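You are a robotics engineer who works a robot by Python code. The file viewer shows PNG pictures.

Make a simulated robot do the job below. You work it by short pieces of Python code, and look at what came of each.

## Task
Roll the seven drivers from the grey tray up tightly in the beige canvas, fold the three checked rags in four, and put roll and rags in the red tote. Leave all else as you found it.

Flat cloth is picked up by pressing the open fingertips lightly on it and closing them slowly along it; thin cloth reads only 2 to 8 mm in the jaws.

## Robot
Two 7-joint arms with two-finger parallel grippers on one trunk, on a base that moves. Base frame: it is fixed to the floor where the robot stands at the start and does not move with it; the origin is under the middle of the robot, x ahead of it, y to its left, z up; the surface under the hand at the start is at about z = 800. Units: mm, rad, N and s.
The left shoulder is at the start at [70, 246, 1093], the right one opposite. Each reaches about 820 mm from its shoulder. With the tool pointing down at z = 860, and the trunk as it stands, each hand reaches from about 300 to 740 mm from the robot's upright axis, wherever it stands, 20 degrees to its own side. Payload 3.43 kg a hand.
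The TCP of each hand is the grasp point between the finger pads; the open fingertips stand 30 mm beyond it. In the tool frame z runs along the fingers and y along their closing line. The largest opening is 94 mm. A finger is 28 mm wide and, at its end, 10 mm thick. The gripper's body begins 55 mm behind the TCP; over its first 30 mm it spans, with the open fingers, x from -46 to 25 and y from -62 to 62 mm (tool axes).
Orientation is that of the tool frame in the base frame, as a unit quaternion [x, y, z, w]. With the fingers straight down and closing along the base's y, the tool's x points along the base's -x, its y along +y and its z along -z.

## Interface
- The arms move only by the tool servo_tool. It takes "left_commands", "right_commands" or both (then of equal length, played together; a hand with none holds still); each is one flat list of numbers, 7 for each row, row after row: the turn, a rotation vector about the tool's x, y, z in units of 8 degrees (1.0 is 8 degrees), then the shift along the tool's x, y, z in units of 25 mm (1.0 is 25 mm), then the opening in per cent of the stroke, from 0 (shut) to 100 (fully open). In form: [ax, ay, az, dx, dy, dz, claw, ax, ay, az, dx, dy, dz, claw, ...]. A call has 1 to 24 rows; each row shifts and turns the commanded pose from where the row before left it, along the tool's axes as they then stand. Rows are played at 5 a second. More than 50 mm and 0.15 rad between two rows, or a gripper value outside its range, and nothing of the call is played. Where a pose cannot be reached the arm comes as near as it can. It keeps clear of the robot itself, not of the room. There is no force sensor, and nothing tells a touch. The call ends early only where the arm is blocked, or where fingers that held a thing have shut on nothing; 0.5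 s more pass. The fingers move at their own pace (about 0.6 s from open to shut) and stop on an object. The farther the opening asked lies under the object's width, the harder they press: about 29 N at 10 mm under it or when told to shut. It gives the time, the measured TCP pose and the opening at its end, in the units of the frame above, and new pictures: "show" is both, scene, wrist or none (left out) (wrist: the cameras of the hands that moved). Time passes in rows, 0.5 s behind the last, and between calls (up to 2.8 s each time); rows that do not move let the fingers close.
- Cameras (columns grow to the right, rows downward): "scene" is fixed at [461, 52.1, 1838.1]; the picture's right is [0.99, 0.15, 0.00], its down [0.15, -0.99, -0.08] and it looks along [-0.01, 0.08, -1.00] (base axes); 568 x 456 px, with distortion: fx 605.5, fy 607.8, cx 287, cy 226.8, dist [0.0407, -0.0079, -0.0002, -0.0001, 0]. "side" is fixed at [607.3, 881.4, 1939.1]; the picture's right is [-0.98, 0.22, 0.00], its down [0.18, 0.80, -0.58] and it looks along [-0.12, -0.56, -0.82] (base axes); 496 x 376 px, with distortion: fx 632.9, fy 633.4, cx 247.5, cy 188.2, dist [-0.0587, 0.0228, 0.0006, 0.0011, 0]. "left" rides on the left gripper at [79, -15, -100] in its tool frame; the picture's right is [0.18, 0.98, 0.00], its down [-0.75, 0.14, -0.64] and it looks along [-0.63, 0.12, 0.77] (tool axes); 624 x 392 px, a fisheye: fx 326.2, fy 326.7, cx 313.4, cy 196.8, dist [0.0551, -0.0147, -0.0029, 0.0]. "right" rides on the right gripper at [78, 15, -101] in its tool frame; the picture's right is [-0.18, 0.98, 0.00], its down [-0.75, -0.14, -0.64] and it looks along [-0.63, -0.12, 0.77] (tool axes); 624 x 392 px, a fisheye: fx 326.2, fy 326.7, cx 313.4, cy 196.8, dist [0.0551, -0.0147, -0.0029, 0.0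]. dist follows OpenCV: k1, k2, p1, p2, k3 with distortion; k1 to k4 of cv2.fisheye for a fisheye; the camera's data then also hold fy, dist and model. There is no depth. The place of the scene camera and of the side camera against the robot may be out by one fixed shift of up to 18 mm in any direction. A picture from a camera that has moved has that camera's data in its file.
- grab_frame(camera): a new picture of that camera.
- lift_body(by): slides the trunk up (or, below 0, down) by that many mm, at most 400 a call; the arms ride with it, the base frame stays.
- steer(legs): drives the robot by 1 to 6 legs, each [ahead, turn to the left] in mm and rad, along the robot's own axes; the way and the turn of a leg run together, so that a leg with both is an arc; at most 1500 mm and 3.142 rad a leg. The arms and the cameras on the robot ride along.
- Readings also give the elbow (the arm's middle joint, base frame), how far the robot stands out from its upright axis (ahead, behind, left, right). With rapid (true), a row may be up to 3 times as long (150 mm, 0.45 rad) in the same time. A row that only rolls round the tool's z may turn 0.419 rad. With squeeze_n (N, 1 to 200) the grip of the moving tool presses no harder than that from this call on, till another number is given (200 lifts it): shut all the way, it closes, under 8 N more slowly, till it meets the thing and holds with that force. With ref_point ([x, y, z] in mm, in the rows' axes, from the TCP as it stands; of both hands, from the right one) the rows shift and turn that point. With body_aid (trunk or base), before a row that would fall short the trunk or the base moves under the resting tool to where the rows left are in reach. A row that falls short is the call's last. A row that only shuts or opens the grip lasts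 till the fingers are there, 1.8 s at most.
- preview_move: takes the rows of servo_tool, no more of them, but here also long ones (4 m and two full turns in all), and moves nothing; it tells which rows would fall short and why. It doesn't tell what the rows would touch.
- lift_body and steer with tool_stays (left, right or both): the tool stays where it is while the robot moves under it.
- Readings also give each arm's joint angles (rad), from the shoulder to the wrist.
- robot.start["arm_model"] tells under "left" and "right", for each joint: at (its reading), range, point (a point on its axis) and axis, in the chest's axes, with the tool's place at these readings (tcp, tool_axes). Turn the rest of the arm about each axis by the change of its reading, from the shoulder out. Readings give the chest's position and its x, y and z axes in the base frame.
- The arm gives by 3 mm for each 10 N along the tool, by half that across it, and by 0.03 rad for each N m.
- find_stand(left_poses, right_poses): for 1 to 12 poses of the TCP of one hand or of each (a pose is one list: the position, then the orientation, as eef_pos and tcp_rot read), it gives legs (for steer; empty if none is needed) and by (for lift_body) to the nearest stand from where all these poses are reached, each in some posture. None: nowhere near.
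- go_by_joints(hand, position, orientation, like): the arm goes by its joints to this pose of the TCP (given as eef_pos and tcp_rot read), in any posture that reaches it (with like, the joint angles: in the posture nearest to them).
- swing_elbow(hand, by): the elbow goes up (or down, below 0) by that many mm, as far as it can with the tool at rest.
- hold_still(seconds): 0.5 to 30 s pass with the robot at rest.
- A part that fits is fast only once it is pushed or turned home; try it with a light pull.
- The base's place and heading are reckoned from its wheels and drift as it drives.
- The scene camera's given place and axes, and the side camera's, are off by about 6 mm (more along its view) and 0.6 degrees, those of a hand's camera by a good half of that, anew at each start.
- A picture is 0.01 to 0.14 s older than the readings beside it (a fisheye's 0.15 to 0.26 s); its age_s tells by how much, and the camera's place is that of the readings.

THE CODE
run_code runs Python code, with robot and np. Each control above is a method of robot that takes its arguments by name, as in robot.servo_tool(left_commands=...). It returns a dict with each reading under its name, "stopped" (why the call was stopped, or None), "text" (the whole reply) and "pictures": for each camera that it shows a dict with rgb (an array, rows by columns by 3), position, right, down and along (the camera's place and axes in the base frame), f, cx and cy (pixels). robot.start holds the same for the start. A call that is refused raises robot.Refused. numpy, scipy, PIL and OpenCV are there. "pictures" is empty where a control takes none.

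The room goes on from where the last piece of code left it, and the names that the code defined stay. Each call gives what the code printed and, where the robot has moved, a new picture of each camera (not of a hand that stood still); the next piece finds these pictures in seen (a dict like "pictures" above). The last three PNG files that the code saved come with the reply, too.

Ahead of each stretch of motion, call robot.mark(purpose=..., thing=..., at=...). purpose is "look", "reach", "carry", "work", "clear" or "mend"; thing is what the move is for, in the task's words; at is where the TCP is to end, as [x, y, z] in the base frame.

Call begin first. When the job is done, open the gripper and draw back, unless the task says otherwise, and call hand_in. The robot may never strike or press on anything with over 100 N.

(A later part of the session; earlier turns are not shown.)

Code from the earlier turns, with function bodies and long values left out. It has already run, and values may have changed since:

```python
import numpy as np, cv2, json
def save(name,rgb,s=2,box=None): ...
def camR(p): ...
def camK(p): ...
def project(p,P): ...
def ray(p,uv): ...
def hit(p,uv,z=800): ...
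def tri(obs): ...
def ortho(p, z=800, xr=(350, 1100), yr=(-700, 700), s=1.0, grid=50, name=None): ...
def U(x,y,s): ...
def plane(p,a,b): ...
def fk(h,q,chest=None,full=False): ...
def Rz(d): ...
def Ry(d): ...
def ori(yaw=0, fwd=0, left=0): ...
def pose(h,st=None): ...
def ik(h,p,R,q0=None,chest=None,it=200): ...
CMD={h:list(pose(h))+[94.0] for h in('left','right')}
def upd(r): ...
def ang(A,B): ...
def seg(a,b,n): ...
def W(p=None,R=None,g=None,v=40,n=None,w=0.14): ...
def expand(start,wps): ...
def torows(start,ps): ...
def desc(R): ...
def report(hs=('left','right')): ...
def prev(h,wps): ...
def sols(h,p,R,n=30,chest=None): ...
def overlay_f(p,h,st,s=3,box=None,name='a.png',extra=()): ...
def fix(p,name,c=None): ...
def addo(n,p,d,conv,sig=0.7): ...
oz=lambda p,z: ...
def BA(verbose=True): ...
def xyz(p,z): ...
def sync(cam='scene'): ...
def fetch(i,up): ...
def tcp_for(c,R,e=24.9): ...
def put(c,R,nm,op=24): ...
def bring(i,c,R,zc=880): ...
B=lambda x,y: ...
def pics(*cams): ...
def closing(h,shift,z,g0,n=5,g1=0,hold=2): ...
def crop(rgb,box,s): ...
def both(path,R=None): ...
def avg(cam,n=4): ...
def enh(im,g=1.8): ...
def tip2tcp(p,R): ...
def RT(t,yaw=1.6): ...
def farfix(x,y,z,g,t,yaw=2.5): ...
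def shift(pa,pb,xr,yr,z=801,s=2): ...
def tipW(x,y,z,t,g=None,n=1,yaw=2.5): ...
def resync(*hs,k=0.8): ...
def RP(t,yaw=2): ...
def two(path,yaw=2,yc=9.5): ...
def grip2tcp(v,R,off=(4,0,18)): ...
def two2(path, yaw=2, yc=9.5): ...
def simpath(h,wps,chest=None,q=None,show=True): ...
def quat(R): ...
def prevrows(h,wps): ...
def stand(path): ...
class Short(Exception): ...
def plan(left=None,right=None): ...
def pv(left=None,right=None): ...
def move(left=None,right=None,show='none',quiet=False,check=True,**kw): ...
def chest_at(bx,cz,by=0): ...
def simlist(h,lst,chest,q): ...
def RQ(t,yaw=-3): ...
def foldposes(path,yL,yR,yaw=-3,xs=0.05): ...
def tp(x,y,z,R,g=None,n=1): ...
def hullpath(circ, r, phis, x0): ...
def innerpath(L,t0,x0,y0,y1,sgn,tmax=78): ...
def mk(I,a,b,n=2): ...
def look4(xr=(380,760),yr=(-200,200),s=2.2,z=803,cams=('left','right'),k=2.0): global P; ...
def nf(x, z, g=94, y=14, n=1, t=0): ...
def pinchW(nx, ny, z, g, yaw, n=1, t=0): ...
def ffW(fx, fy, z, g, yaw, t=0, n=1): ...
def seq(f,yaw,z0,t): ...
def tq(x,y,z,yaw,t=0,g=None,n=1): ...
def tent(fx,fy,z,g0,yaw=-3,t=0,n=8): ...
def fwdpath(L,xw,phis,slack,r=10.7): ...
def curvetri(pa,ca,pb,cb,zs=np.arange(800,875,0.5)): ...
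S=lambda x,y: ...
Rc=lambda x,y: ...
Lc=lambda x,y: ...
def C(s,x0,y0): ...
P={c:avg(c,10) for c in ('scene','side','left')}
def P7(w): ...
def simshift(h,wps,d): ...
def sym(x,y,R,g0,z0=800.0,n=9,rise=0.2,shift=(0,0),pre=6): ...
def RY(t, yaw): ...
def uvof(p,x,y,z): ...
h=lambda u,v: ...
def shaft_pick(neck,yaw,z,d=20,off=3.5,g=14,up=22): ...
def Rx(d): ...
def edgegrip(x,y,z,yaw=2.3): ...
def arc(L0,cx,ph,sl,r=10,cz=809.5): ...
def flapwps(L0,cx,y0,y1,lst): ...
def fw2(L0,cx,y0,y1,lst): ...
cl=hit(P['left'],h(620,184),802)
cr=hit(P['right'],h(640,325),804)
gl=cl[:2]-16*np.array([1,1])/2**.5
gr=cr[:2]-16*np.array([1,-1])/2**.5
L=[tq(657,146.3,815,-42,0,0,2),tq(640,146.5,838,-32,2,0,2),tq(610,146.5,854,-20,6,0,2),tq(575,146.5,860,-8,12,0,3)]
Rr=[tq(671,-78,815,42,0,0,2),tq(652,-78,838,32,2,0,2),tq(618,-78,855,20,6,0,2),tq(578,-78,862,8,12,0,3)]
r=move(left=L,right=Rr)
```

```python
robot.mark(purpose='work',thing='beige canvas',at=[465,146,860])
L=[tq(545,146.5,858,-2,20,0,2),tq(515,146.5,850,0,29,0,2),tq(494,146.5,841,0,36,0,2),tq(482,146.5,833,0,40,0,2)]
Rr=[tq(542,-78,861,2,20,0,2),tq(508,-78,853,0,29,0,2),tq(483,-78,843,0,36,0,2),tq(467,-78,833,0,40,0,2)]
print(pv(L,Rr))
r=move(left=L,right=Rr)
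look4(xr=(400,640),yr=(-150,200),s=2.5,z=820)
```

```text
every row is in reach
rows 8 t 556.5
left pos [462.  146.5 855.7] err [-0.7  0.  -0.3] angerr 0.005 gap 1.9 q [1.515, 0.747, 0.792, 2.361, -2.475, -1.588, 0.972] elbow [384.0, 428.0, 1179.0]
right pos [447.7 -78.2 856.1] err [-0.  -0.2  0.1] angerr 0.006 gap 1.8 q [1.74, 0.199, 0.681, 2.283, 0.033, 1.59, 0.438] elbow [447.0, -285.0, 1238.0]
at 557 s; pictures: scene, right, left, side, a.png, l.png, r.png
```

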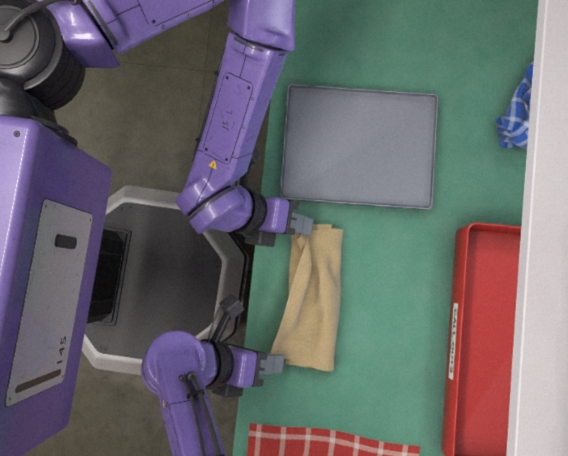

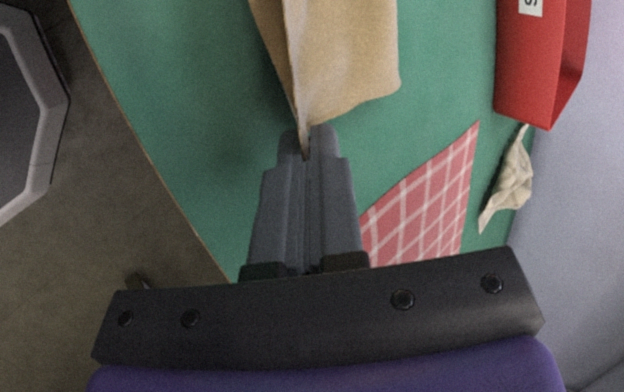

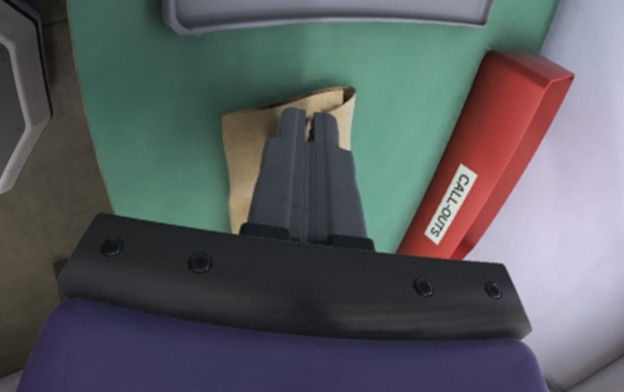

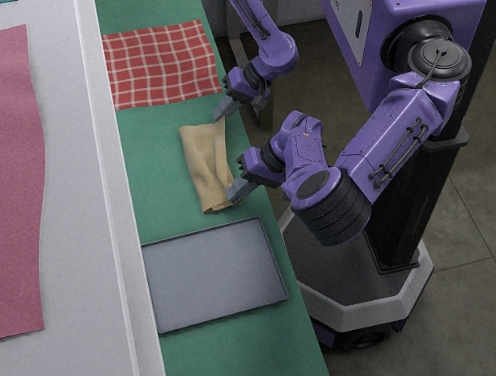

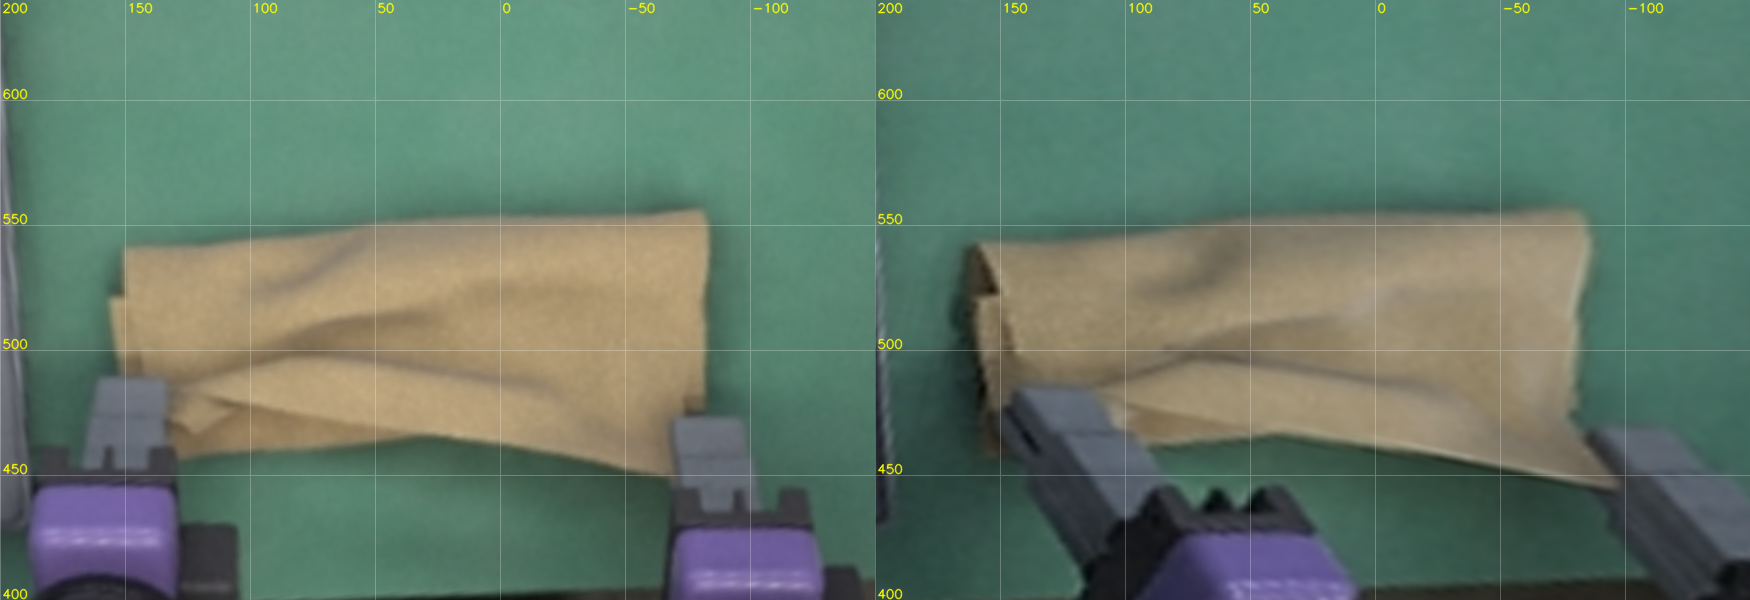

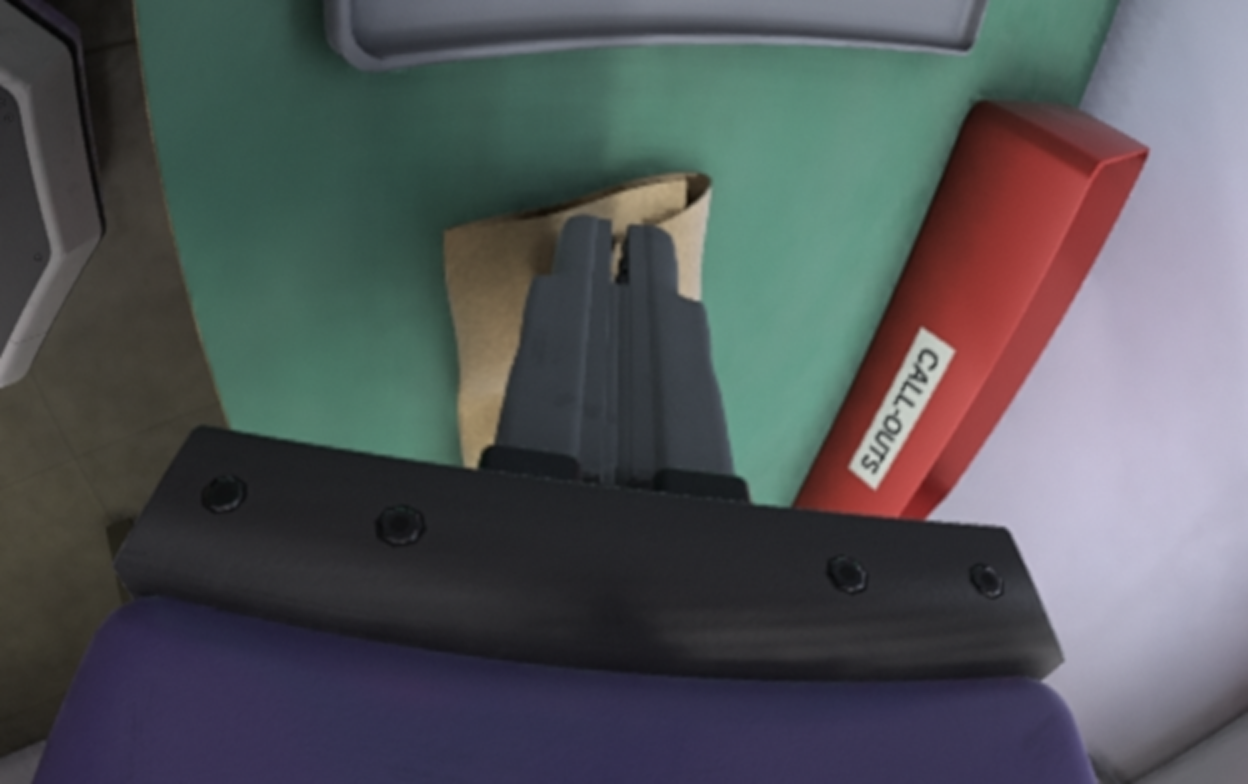

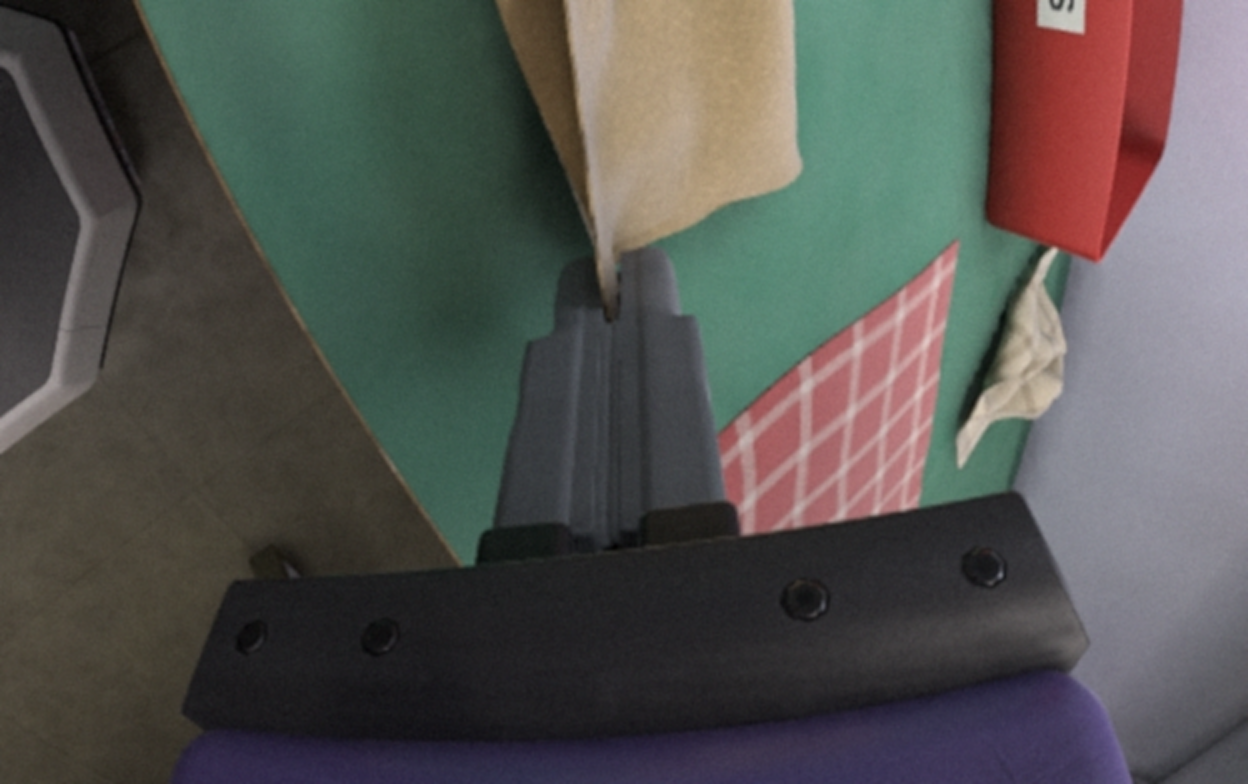

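```python
robot.mark(purpose='mend',thing='beige canvas',at=[540,148,890])
L=[tq(491,155,826,0,34,0,2),tq(494,157.5,813,0,30,0,2),tq(494,157.5,807,0,30,0,2),tq(527,157.5,807,0,30,0,6)]
Rr=[tq(476,-70,836,0,36,0,2),tq(480,-66,838,0,32,0,2),tq(482,-66,838,0,30,0,2),tq(512,-65,846,0,30,0,6)]
print(pv(L,Rr))
r=move(left=L,right=Rr)
look4(xr=(400,640),yr=(-150,200),s=2.5,z=812)
```

```text
every row is in reach
rows 12 t 559.4
left pos [510.2 156.8 834.8] err [-1.8 -0.7  1.8] angerr 0.006 gap 1.9 q [1.613, 0.738, 0.808, 2.178, -2.295, -1.236, 0.672] elbow [388.0, 426.0, 1200.0]
right pos [495.8 -64.3 872.1] err [-1.2  0.7  0.1] angerr 0.003 gap 1.8 q [1.782, 0.339, 0.822, 2.159, 0.408, 1.312, 0.195] elbow [438.0, -322.0, 1250.0]
at 559 s; pictures: scene, right, left, side, a.png, l.png, r.png
```

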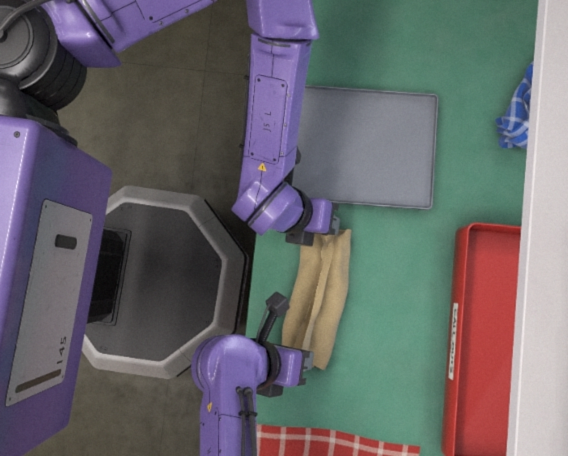

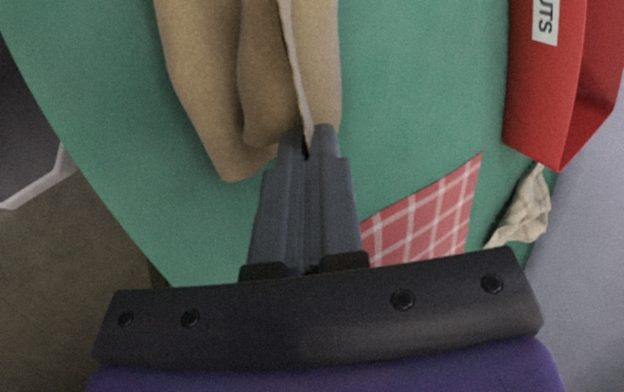

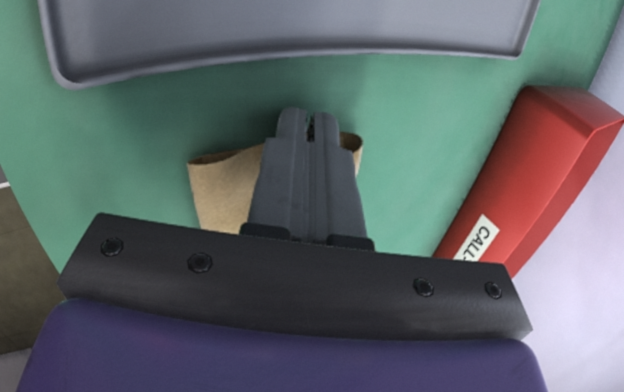

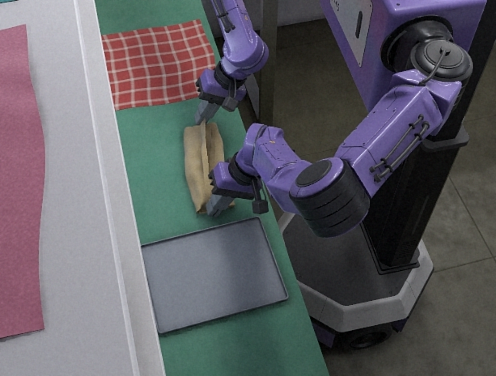

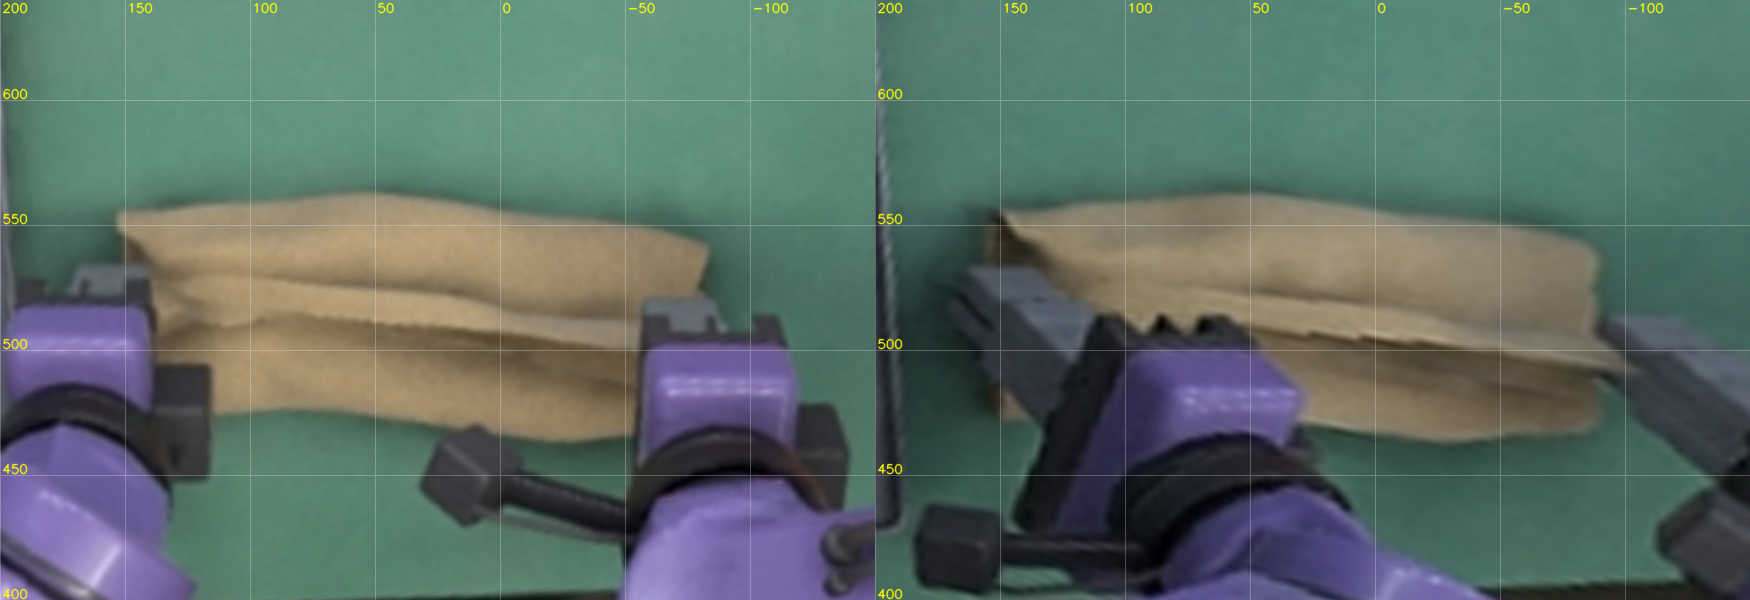

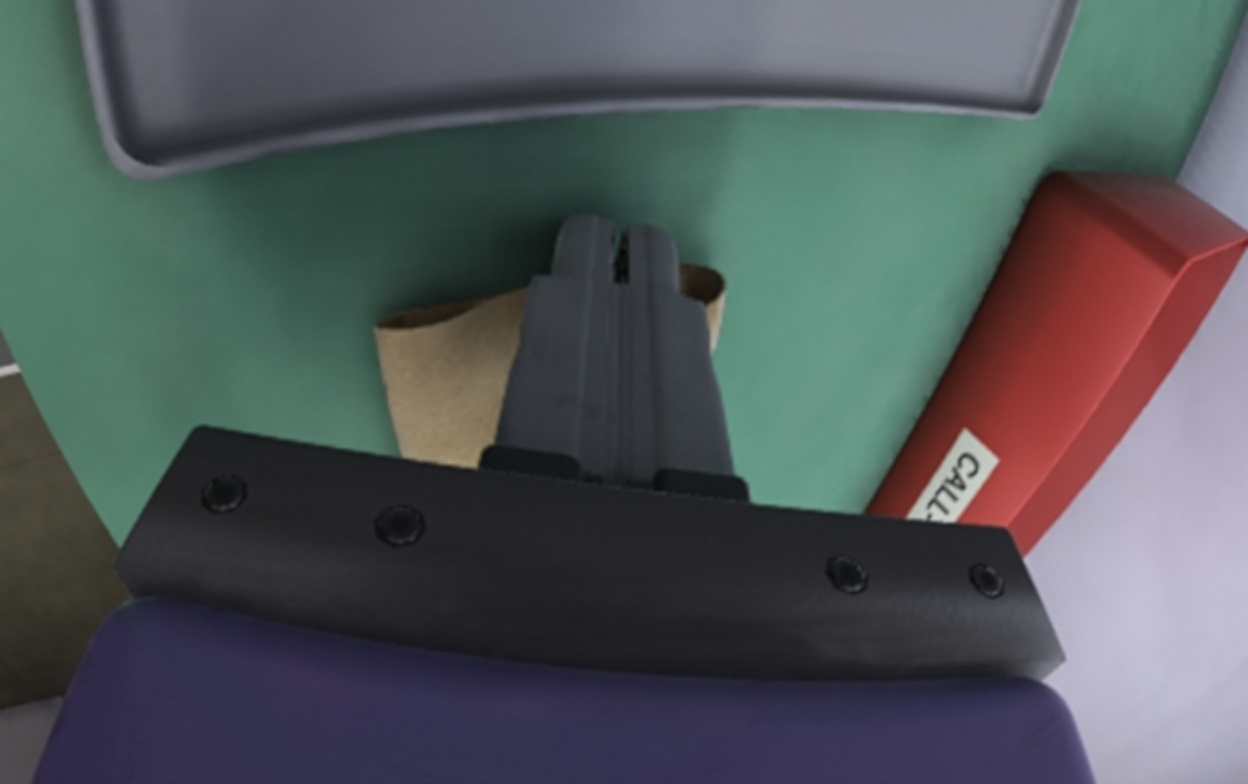

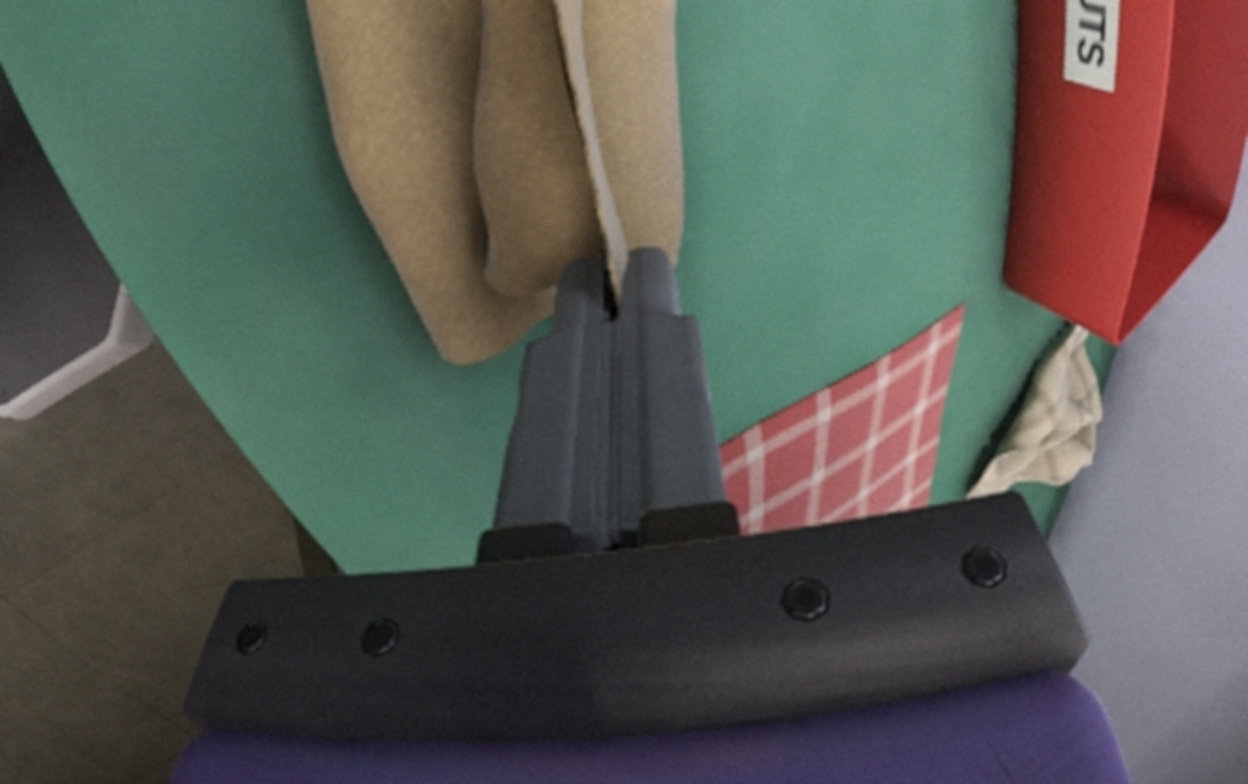

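```python
L=[tq(530,156,822,0,28,0,2),tq(542,152,843,0,20,0,2),tq(556,149,856,0,10,0,2)]
Rr=[tq(518,-67,860,0,28,0,2),tq(535,-70,878,0,20,0,2),tq(552,-72,888,0,10,0,2)]
r=move(left=L,right=Rr)
look4(xr=(400,640),yr=(-150,200),s=2.5,z=815)
```

```text
rows 6 t 561.2
left pos [550.2 149.2 885.7] err [-0.6  0.2  0.2] angerr 0.003 gap 1.9 q [1.801, 0.674, 0.902, 1.97, -1.494, -1.141, 0.093] elbow [397.0, 409.0, 1248.0]
right pos [545.9 -72.  918.1] err [-0.9  0.   0.6] angerr 0.004 gap 1.8 q [1.854, 0.45, 0.97, 1.918, 1.136, 1.201, -0.433] elbow [425.0, -350.0, 1271.0]
at 561 s; pictures: scene, right, left, side, a.png, l.png, r.png
```

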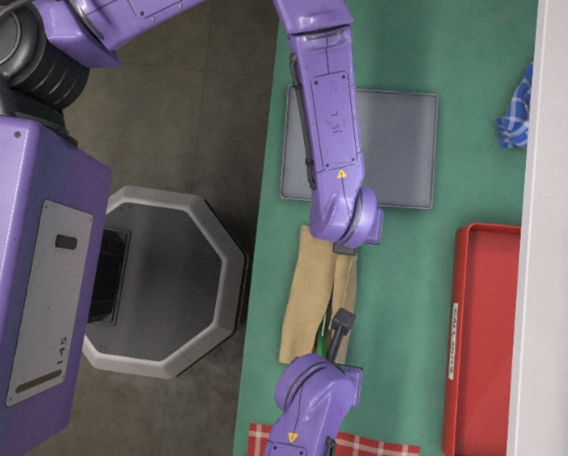

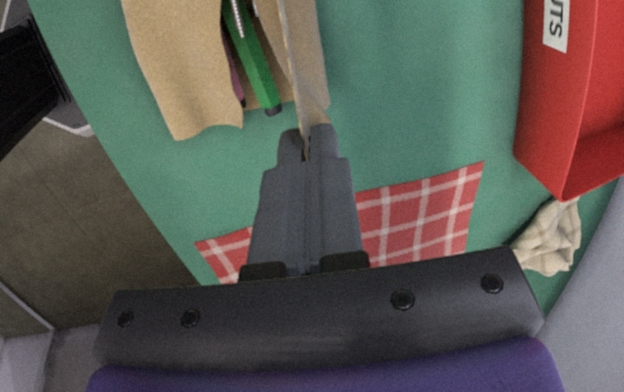

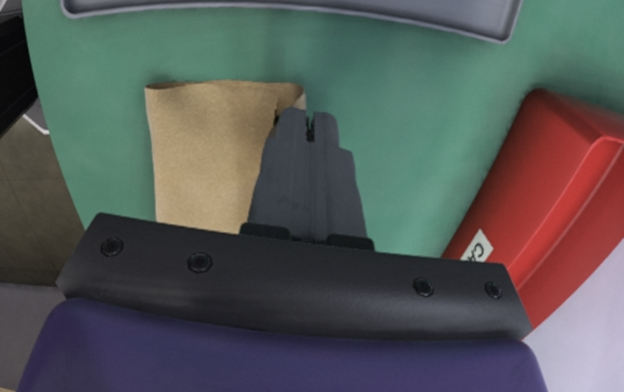

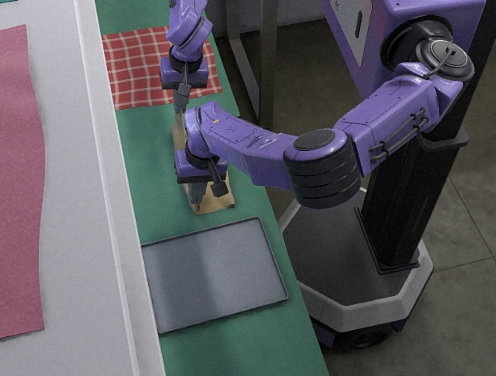

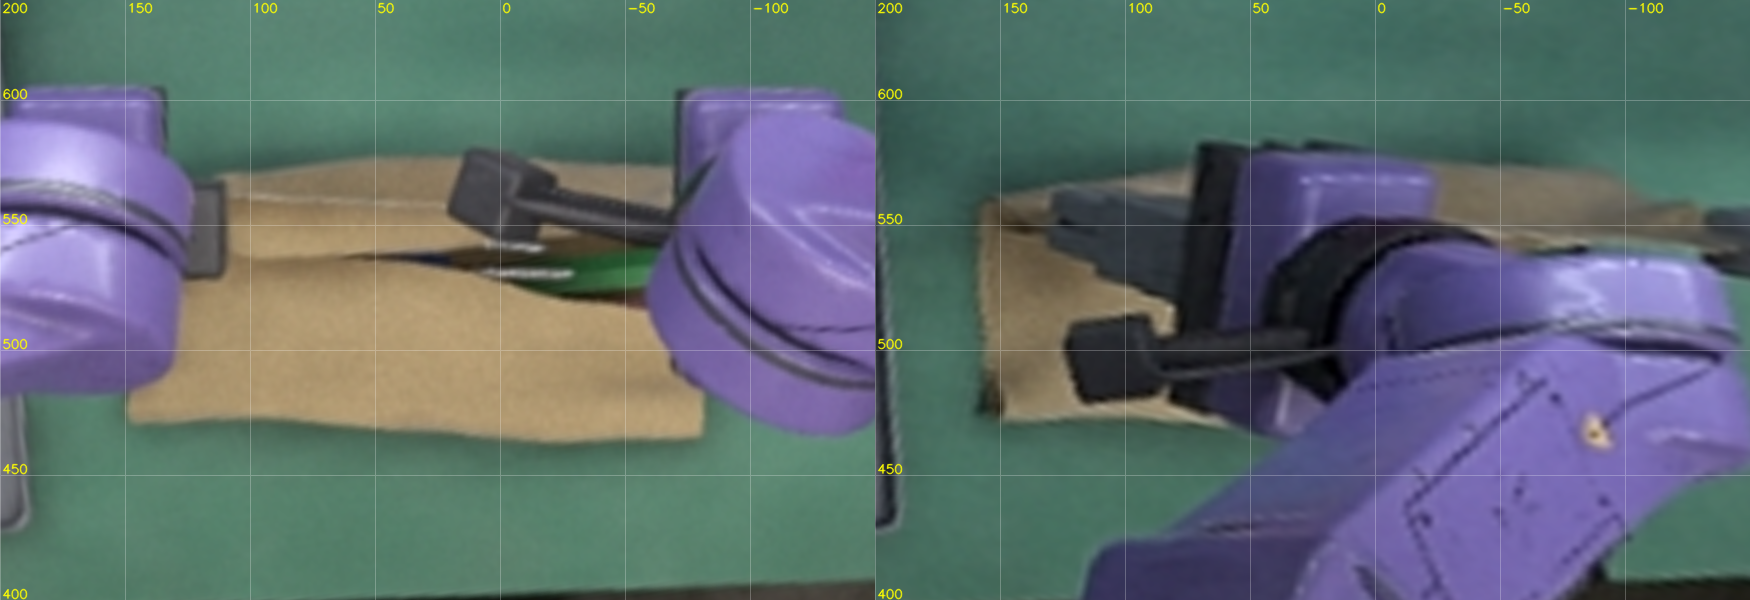

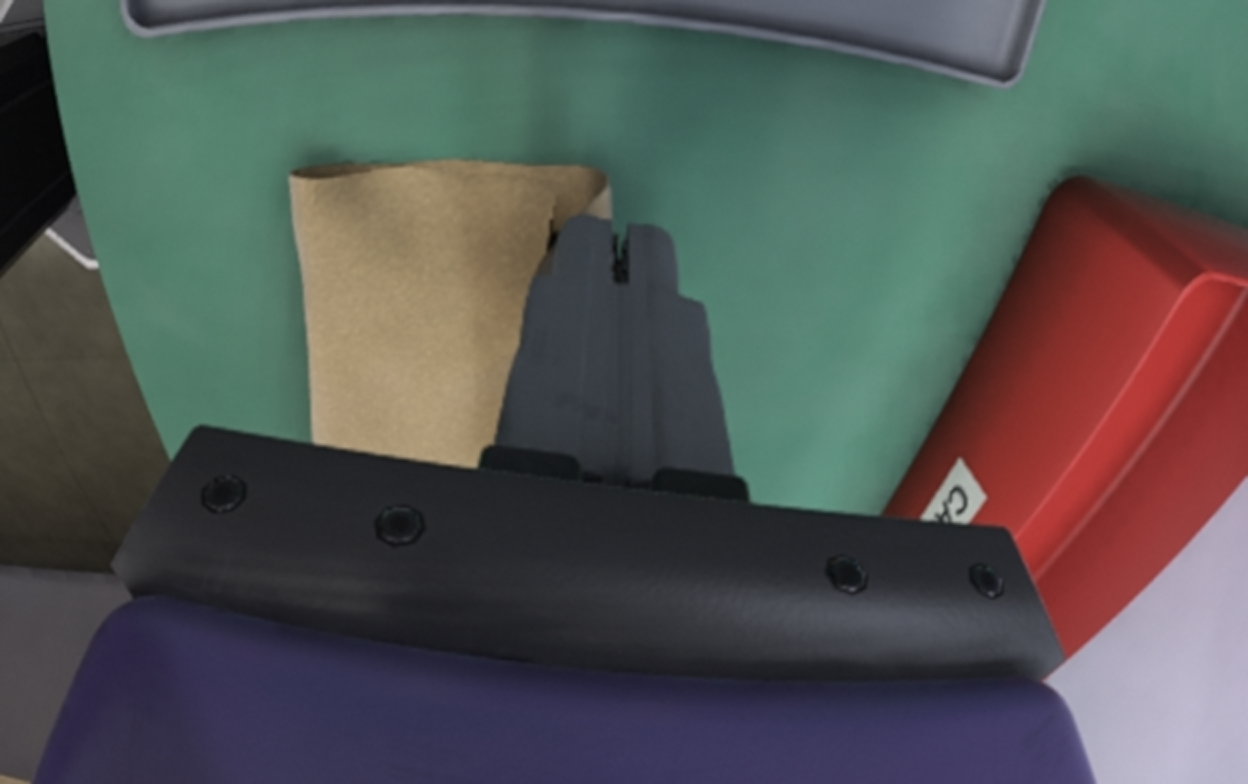

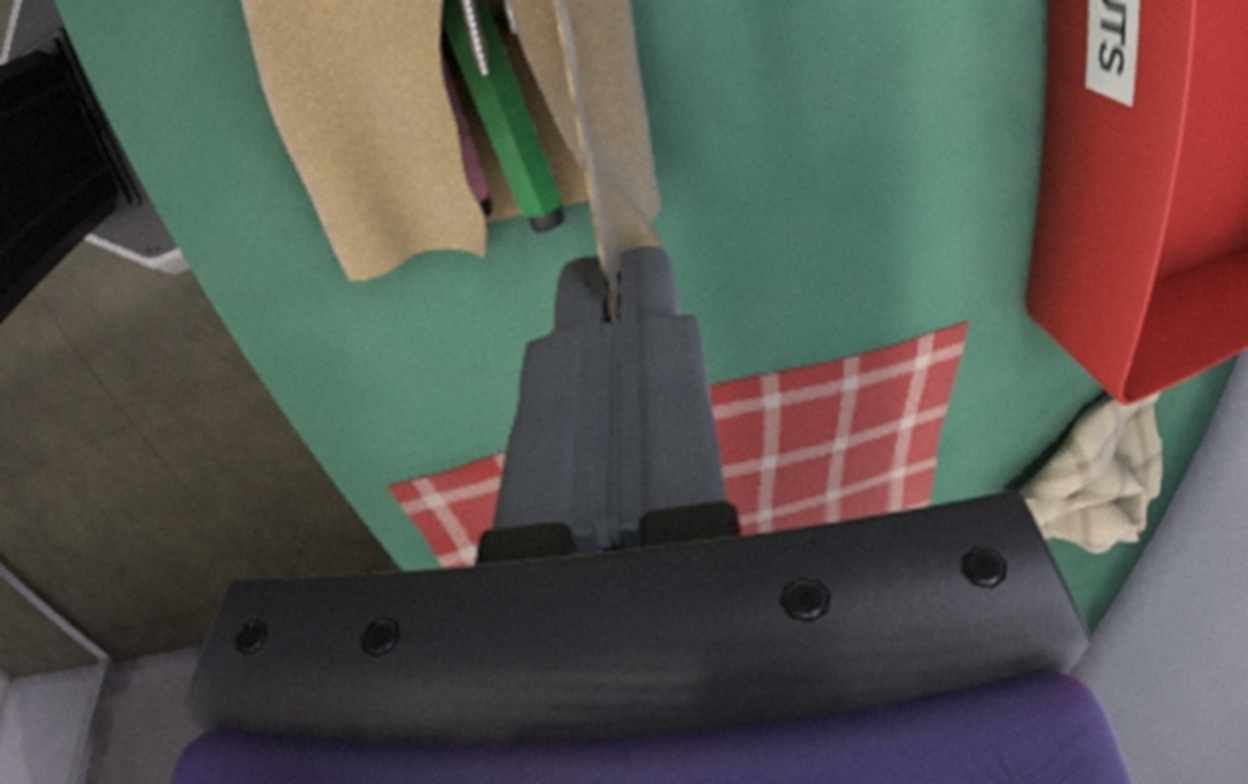

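```python
robot.mark(purpose='work',thing='beige canvas',at=[540,145,898])
def arc2(cx,cz,rad,ph): return cx+rad*np.cos(np.radians(ph)),cz+rad*np.sin(np.radians(ph))
L=[];Rr=[]
for ph,t,yl,yr in [(95,12,146,-76),(108,20,144.5,-78)]:
    x,z=arc2(553,811,58,ph);L.append(tq(x,yl,z,0,t,0,2))
    x,z=arc2(544,811,98,ph);Rr.append(tq(x,yr,z,0,t,0,2))
r=move(left=L,right=Rr)
look4(xr=(400,640),yr=(-150,200),s=2.5,z=815)
```

```text
rows 4 t 562.7
left pos [524.1 144.5 895.3] err [-0.7  0.   0.9] angerr 0.008 gap 1.9 q [1.845, 0.714, 0.845, 2.175, -1.813, -1.162, 0.396] elbow [389.0, 419.0, 1256.0]
right pos [502.7 -77.2 932.5] err [-0.8  0.8  0.1] angerr 0.007 gap 1.8 q [1.943, 0.487, 0.916, 2.19, 0.843, 1.223, -0.108] elbow [414.0, -361.0, 1291.0]
at 563 s; pictures: scene, right, left, side, a.png, l.png, r.png
```

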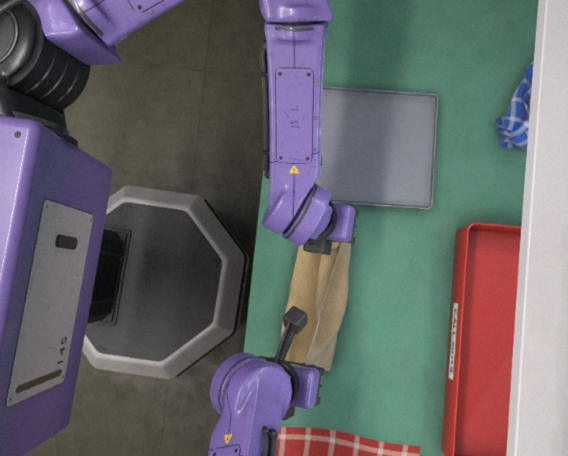

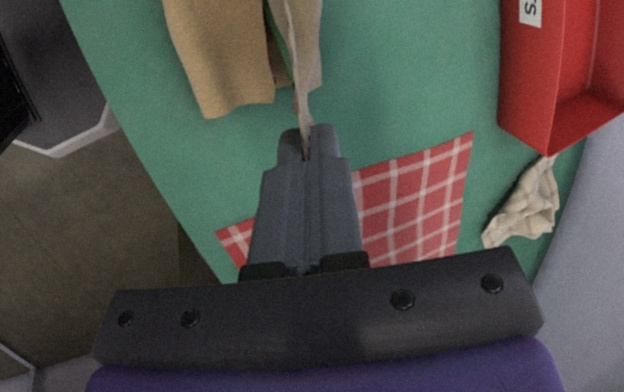

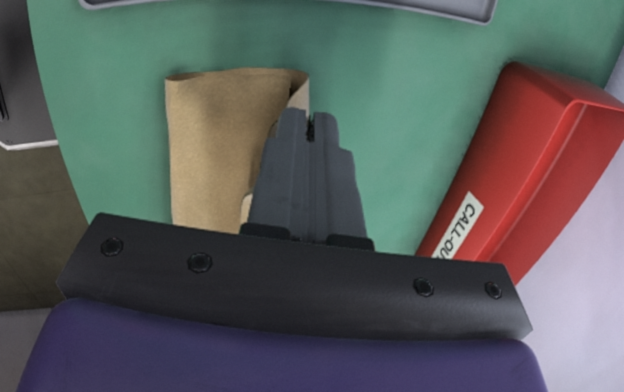

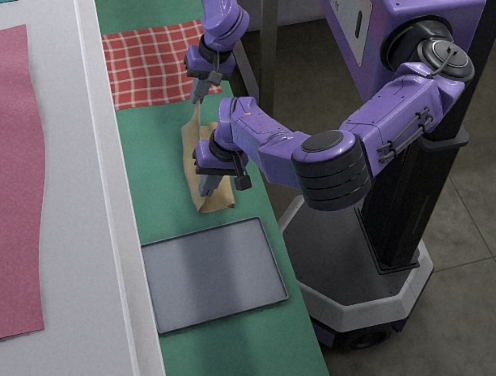

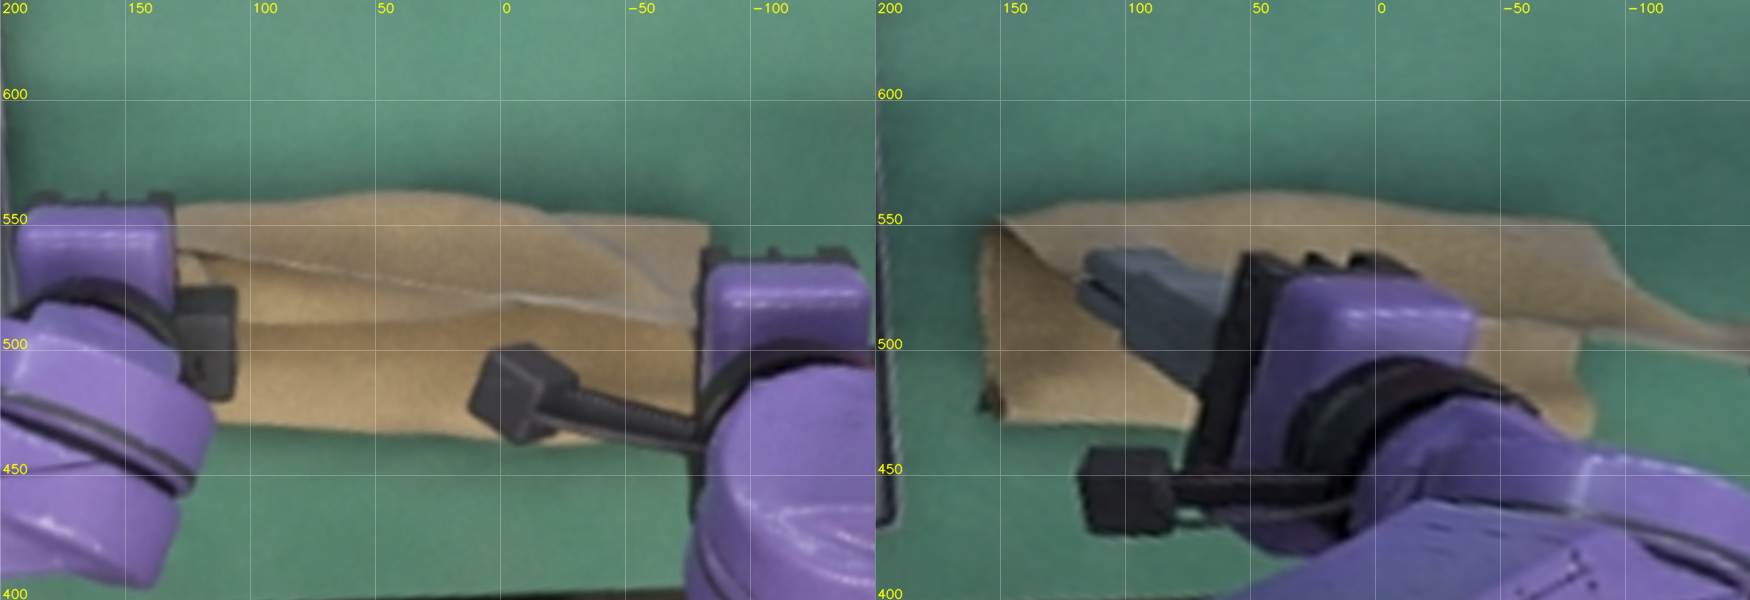

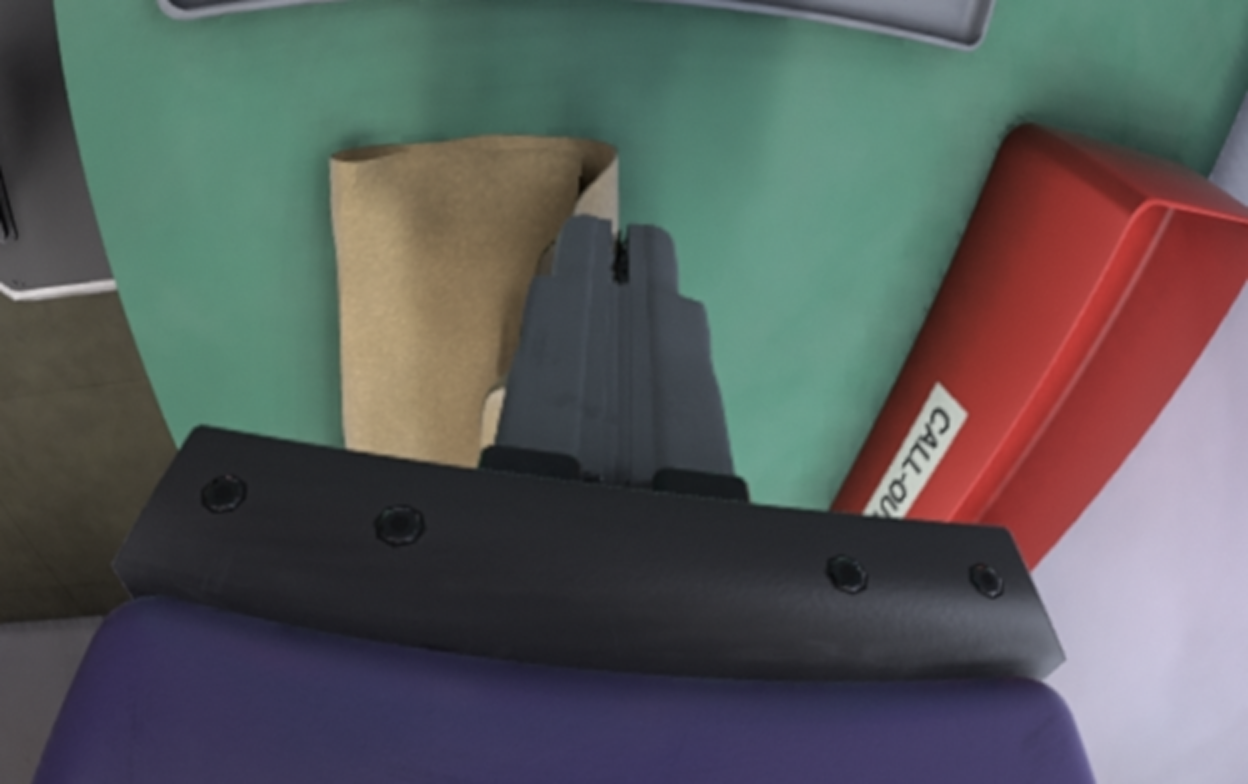

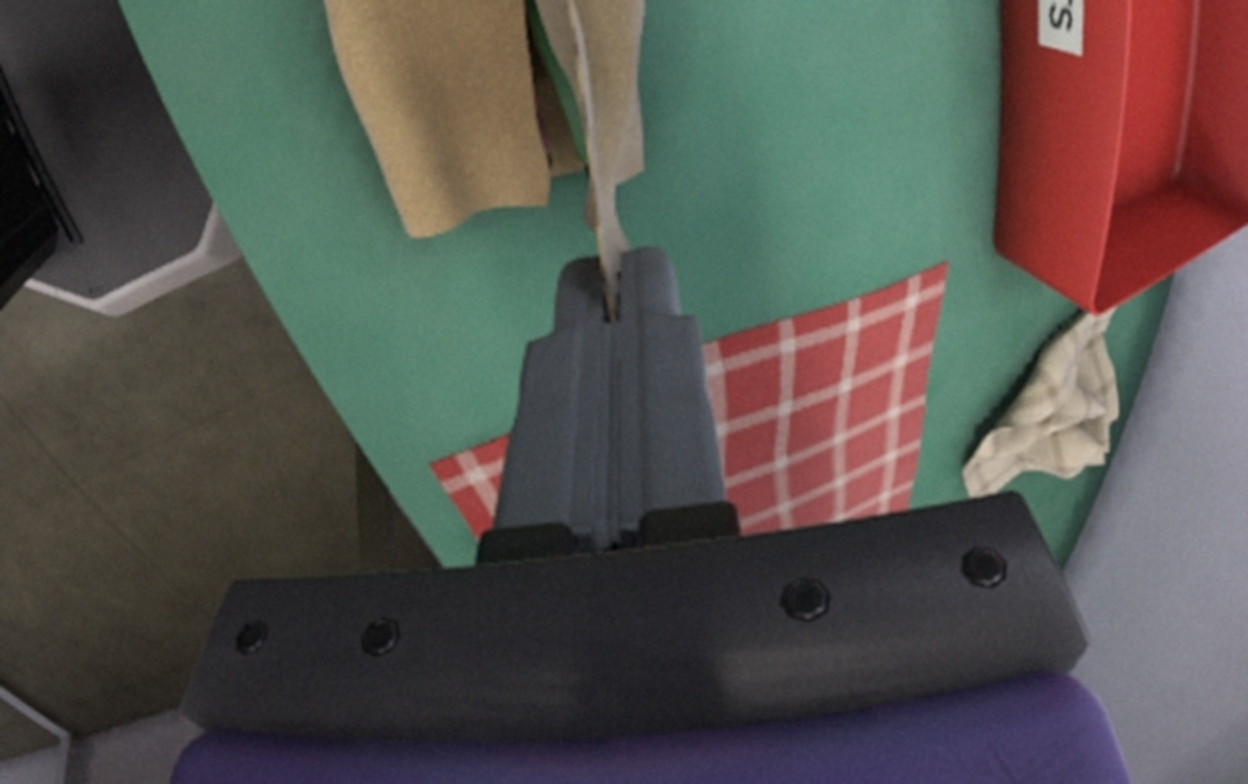

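```python
robot.mark(purpose='work',thing='beige canvas',at=[478,144,886])
L=[];Rr=[]
for ph,dr,t in [(122,2,28),(133,9,35),(138,20,38)]:
    x,z=arc2(553,811,58+dr,ph);L.append(tq(x,143.5,z,0,t,0,3))
    x,z=arc2(544,811,98+dr*1.15,ph+2);Rr.append(tq(x,-78,z,0,t,0,3))
print([np.round(w_['p']+30*w_['R'][:,2]) for w_ in L+Rr]);print(pv(L,Rr))
r=move(left=L,right=Rr)
look4(xr=(400,640),yr=(-150,200),s=2.5,z=815)
```

```text
[array([521., 144., 862.]), array([507., 144., 860.]), array([495., 144., 863.]), array([488., -78., 894.]), array([467., -78., 888.]), array([451., -78., 889.])]
every row is in reach
rows 9 t 565.1
left pos [476.1 142.9 887.6] err [-0.5 -0.6  0.8] angerr 0.009 gap 1.9 q [1.7, 0.724, 0.768, 2.398, -2.33, -1.497, 0.932] elbow [390.0, 423.0, 1222.0]
right pos [432.9 -77.7 912.8] err [0.1 0.3 0.4] angerr 0.004 gap 1.8 q [1.911, 0.243, 0.766, 2.435, 0.204, 1.578, 0.414] elbow [436.0, -295.0, 1289.0]
at 565 s; pictures: scene, right, left, side, a.png, l.png, r.png
```

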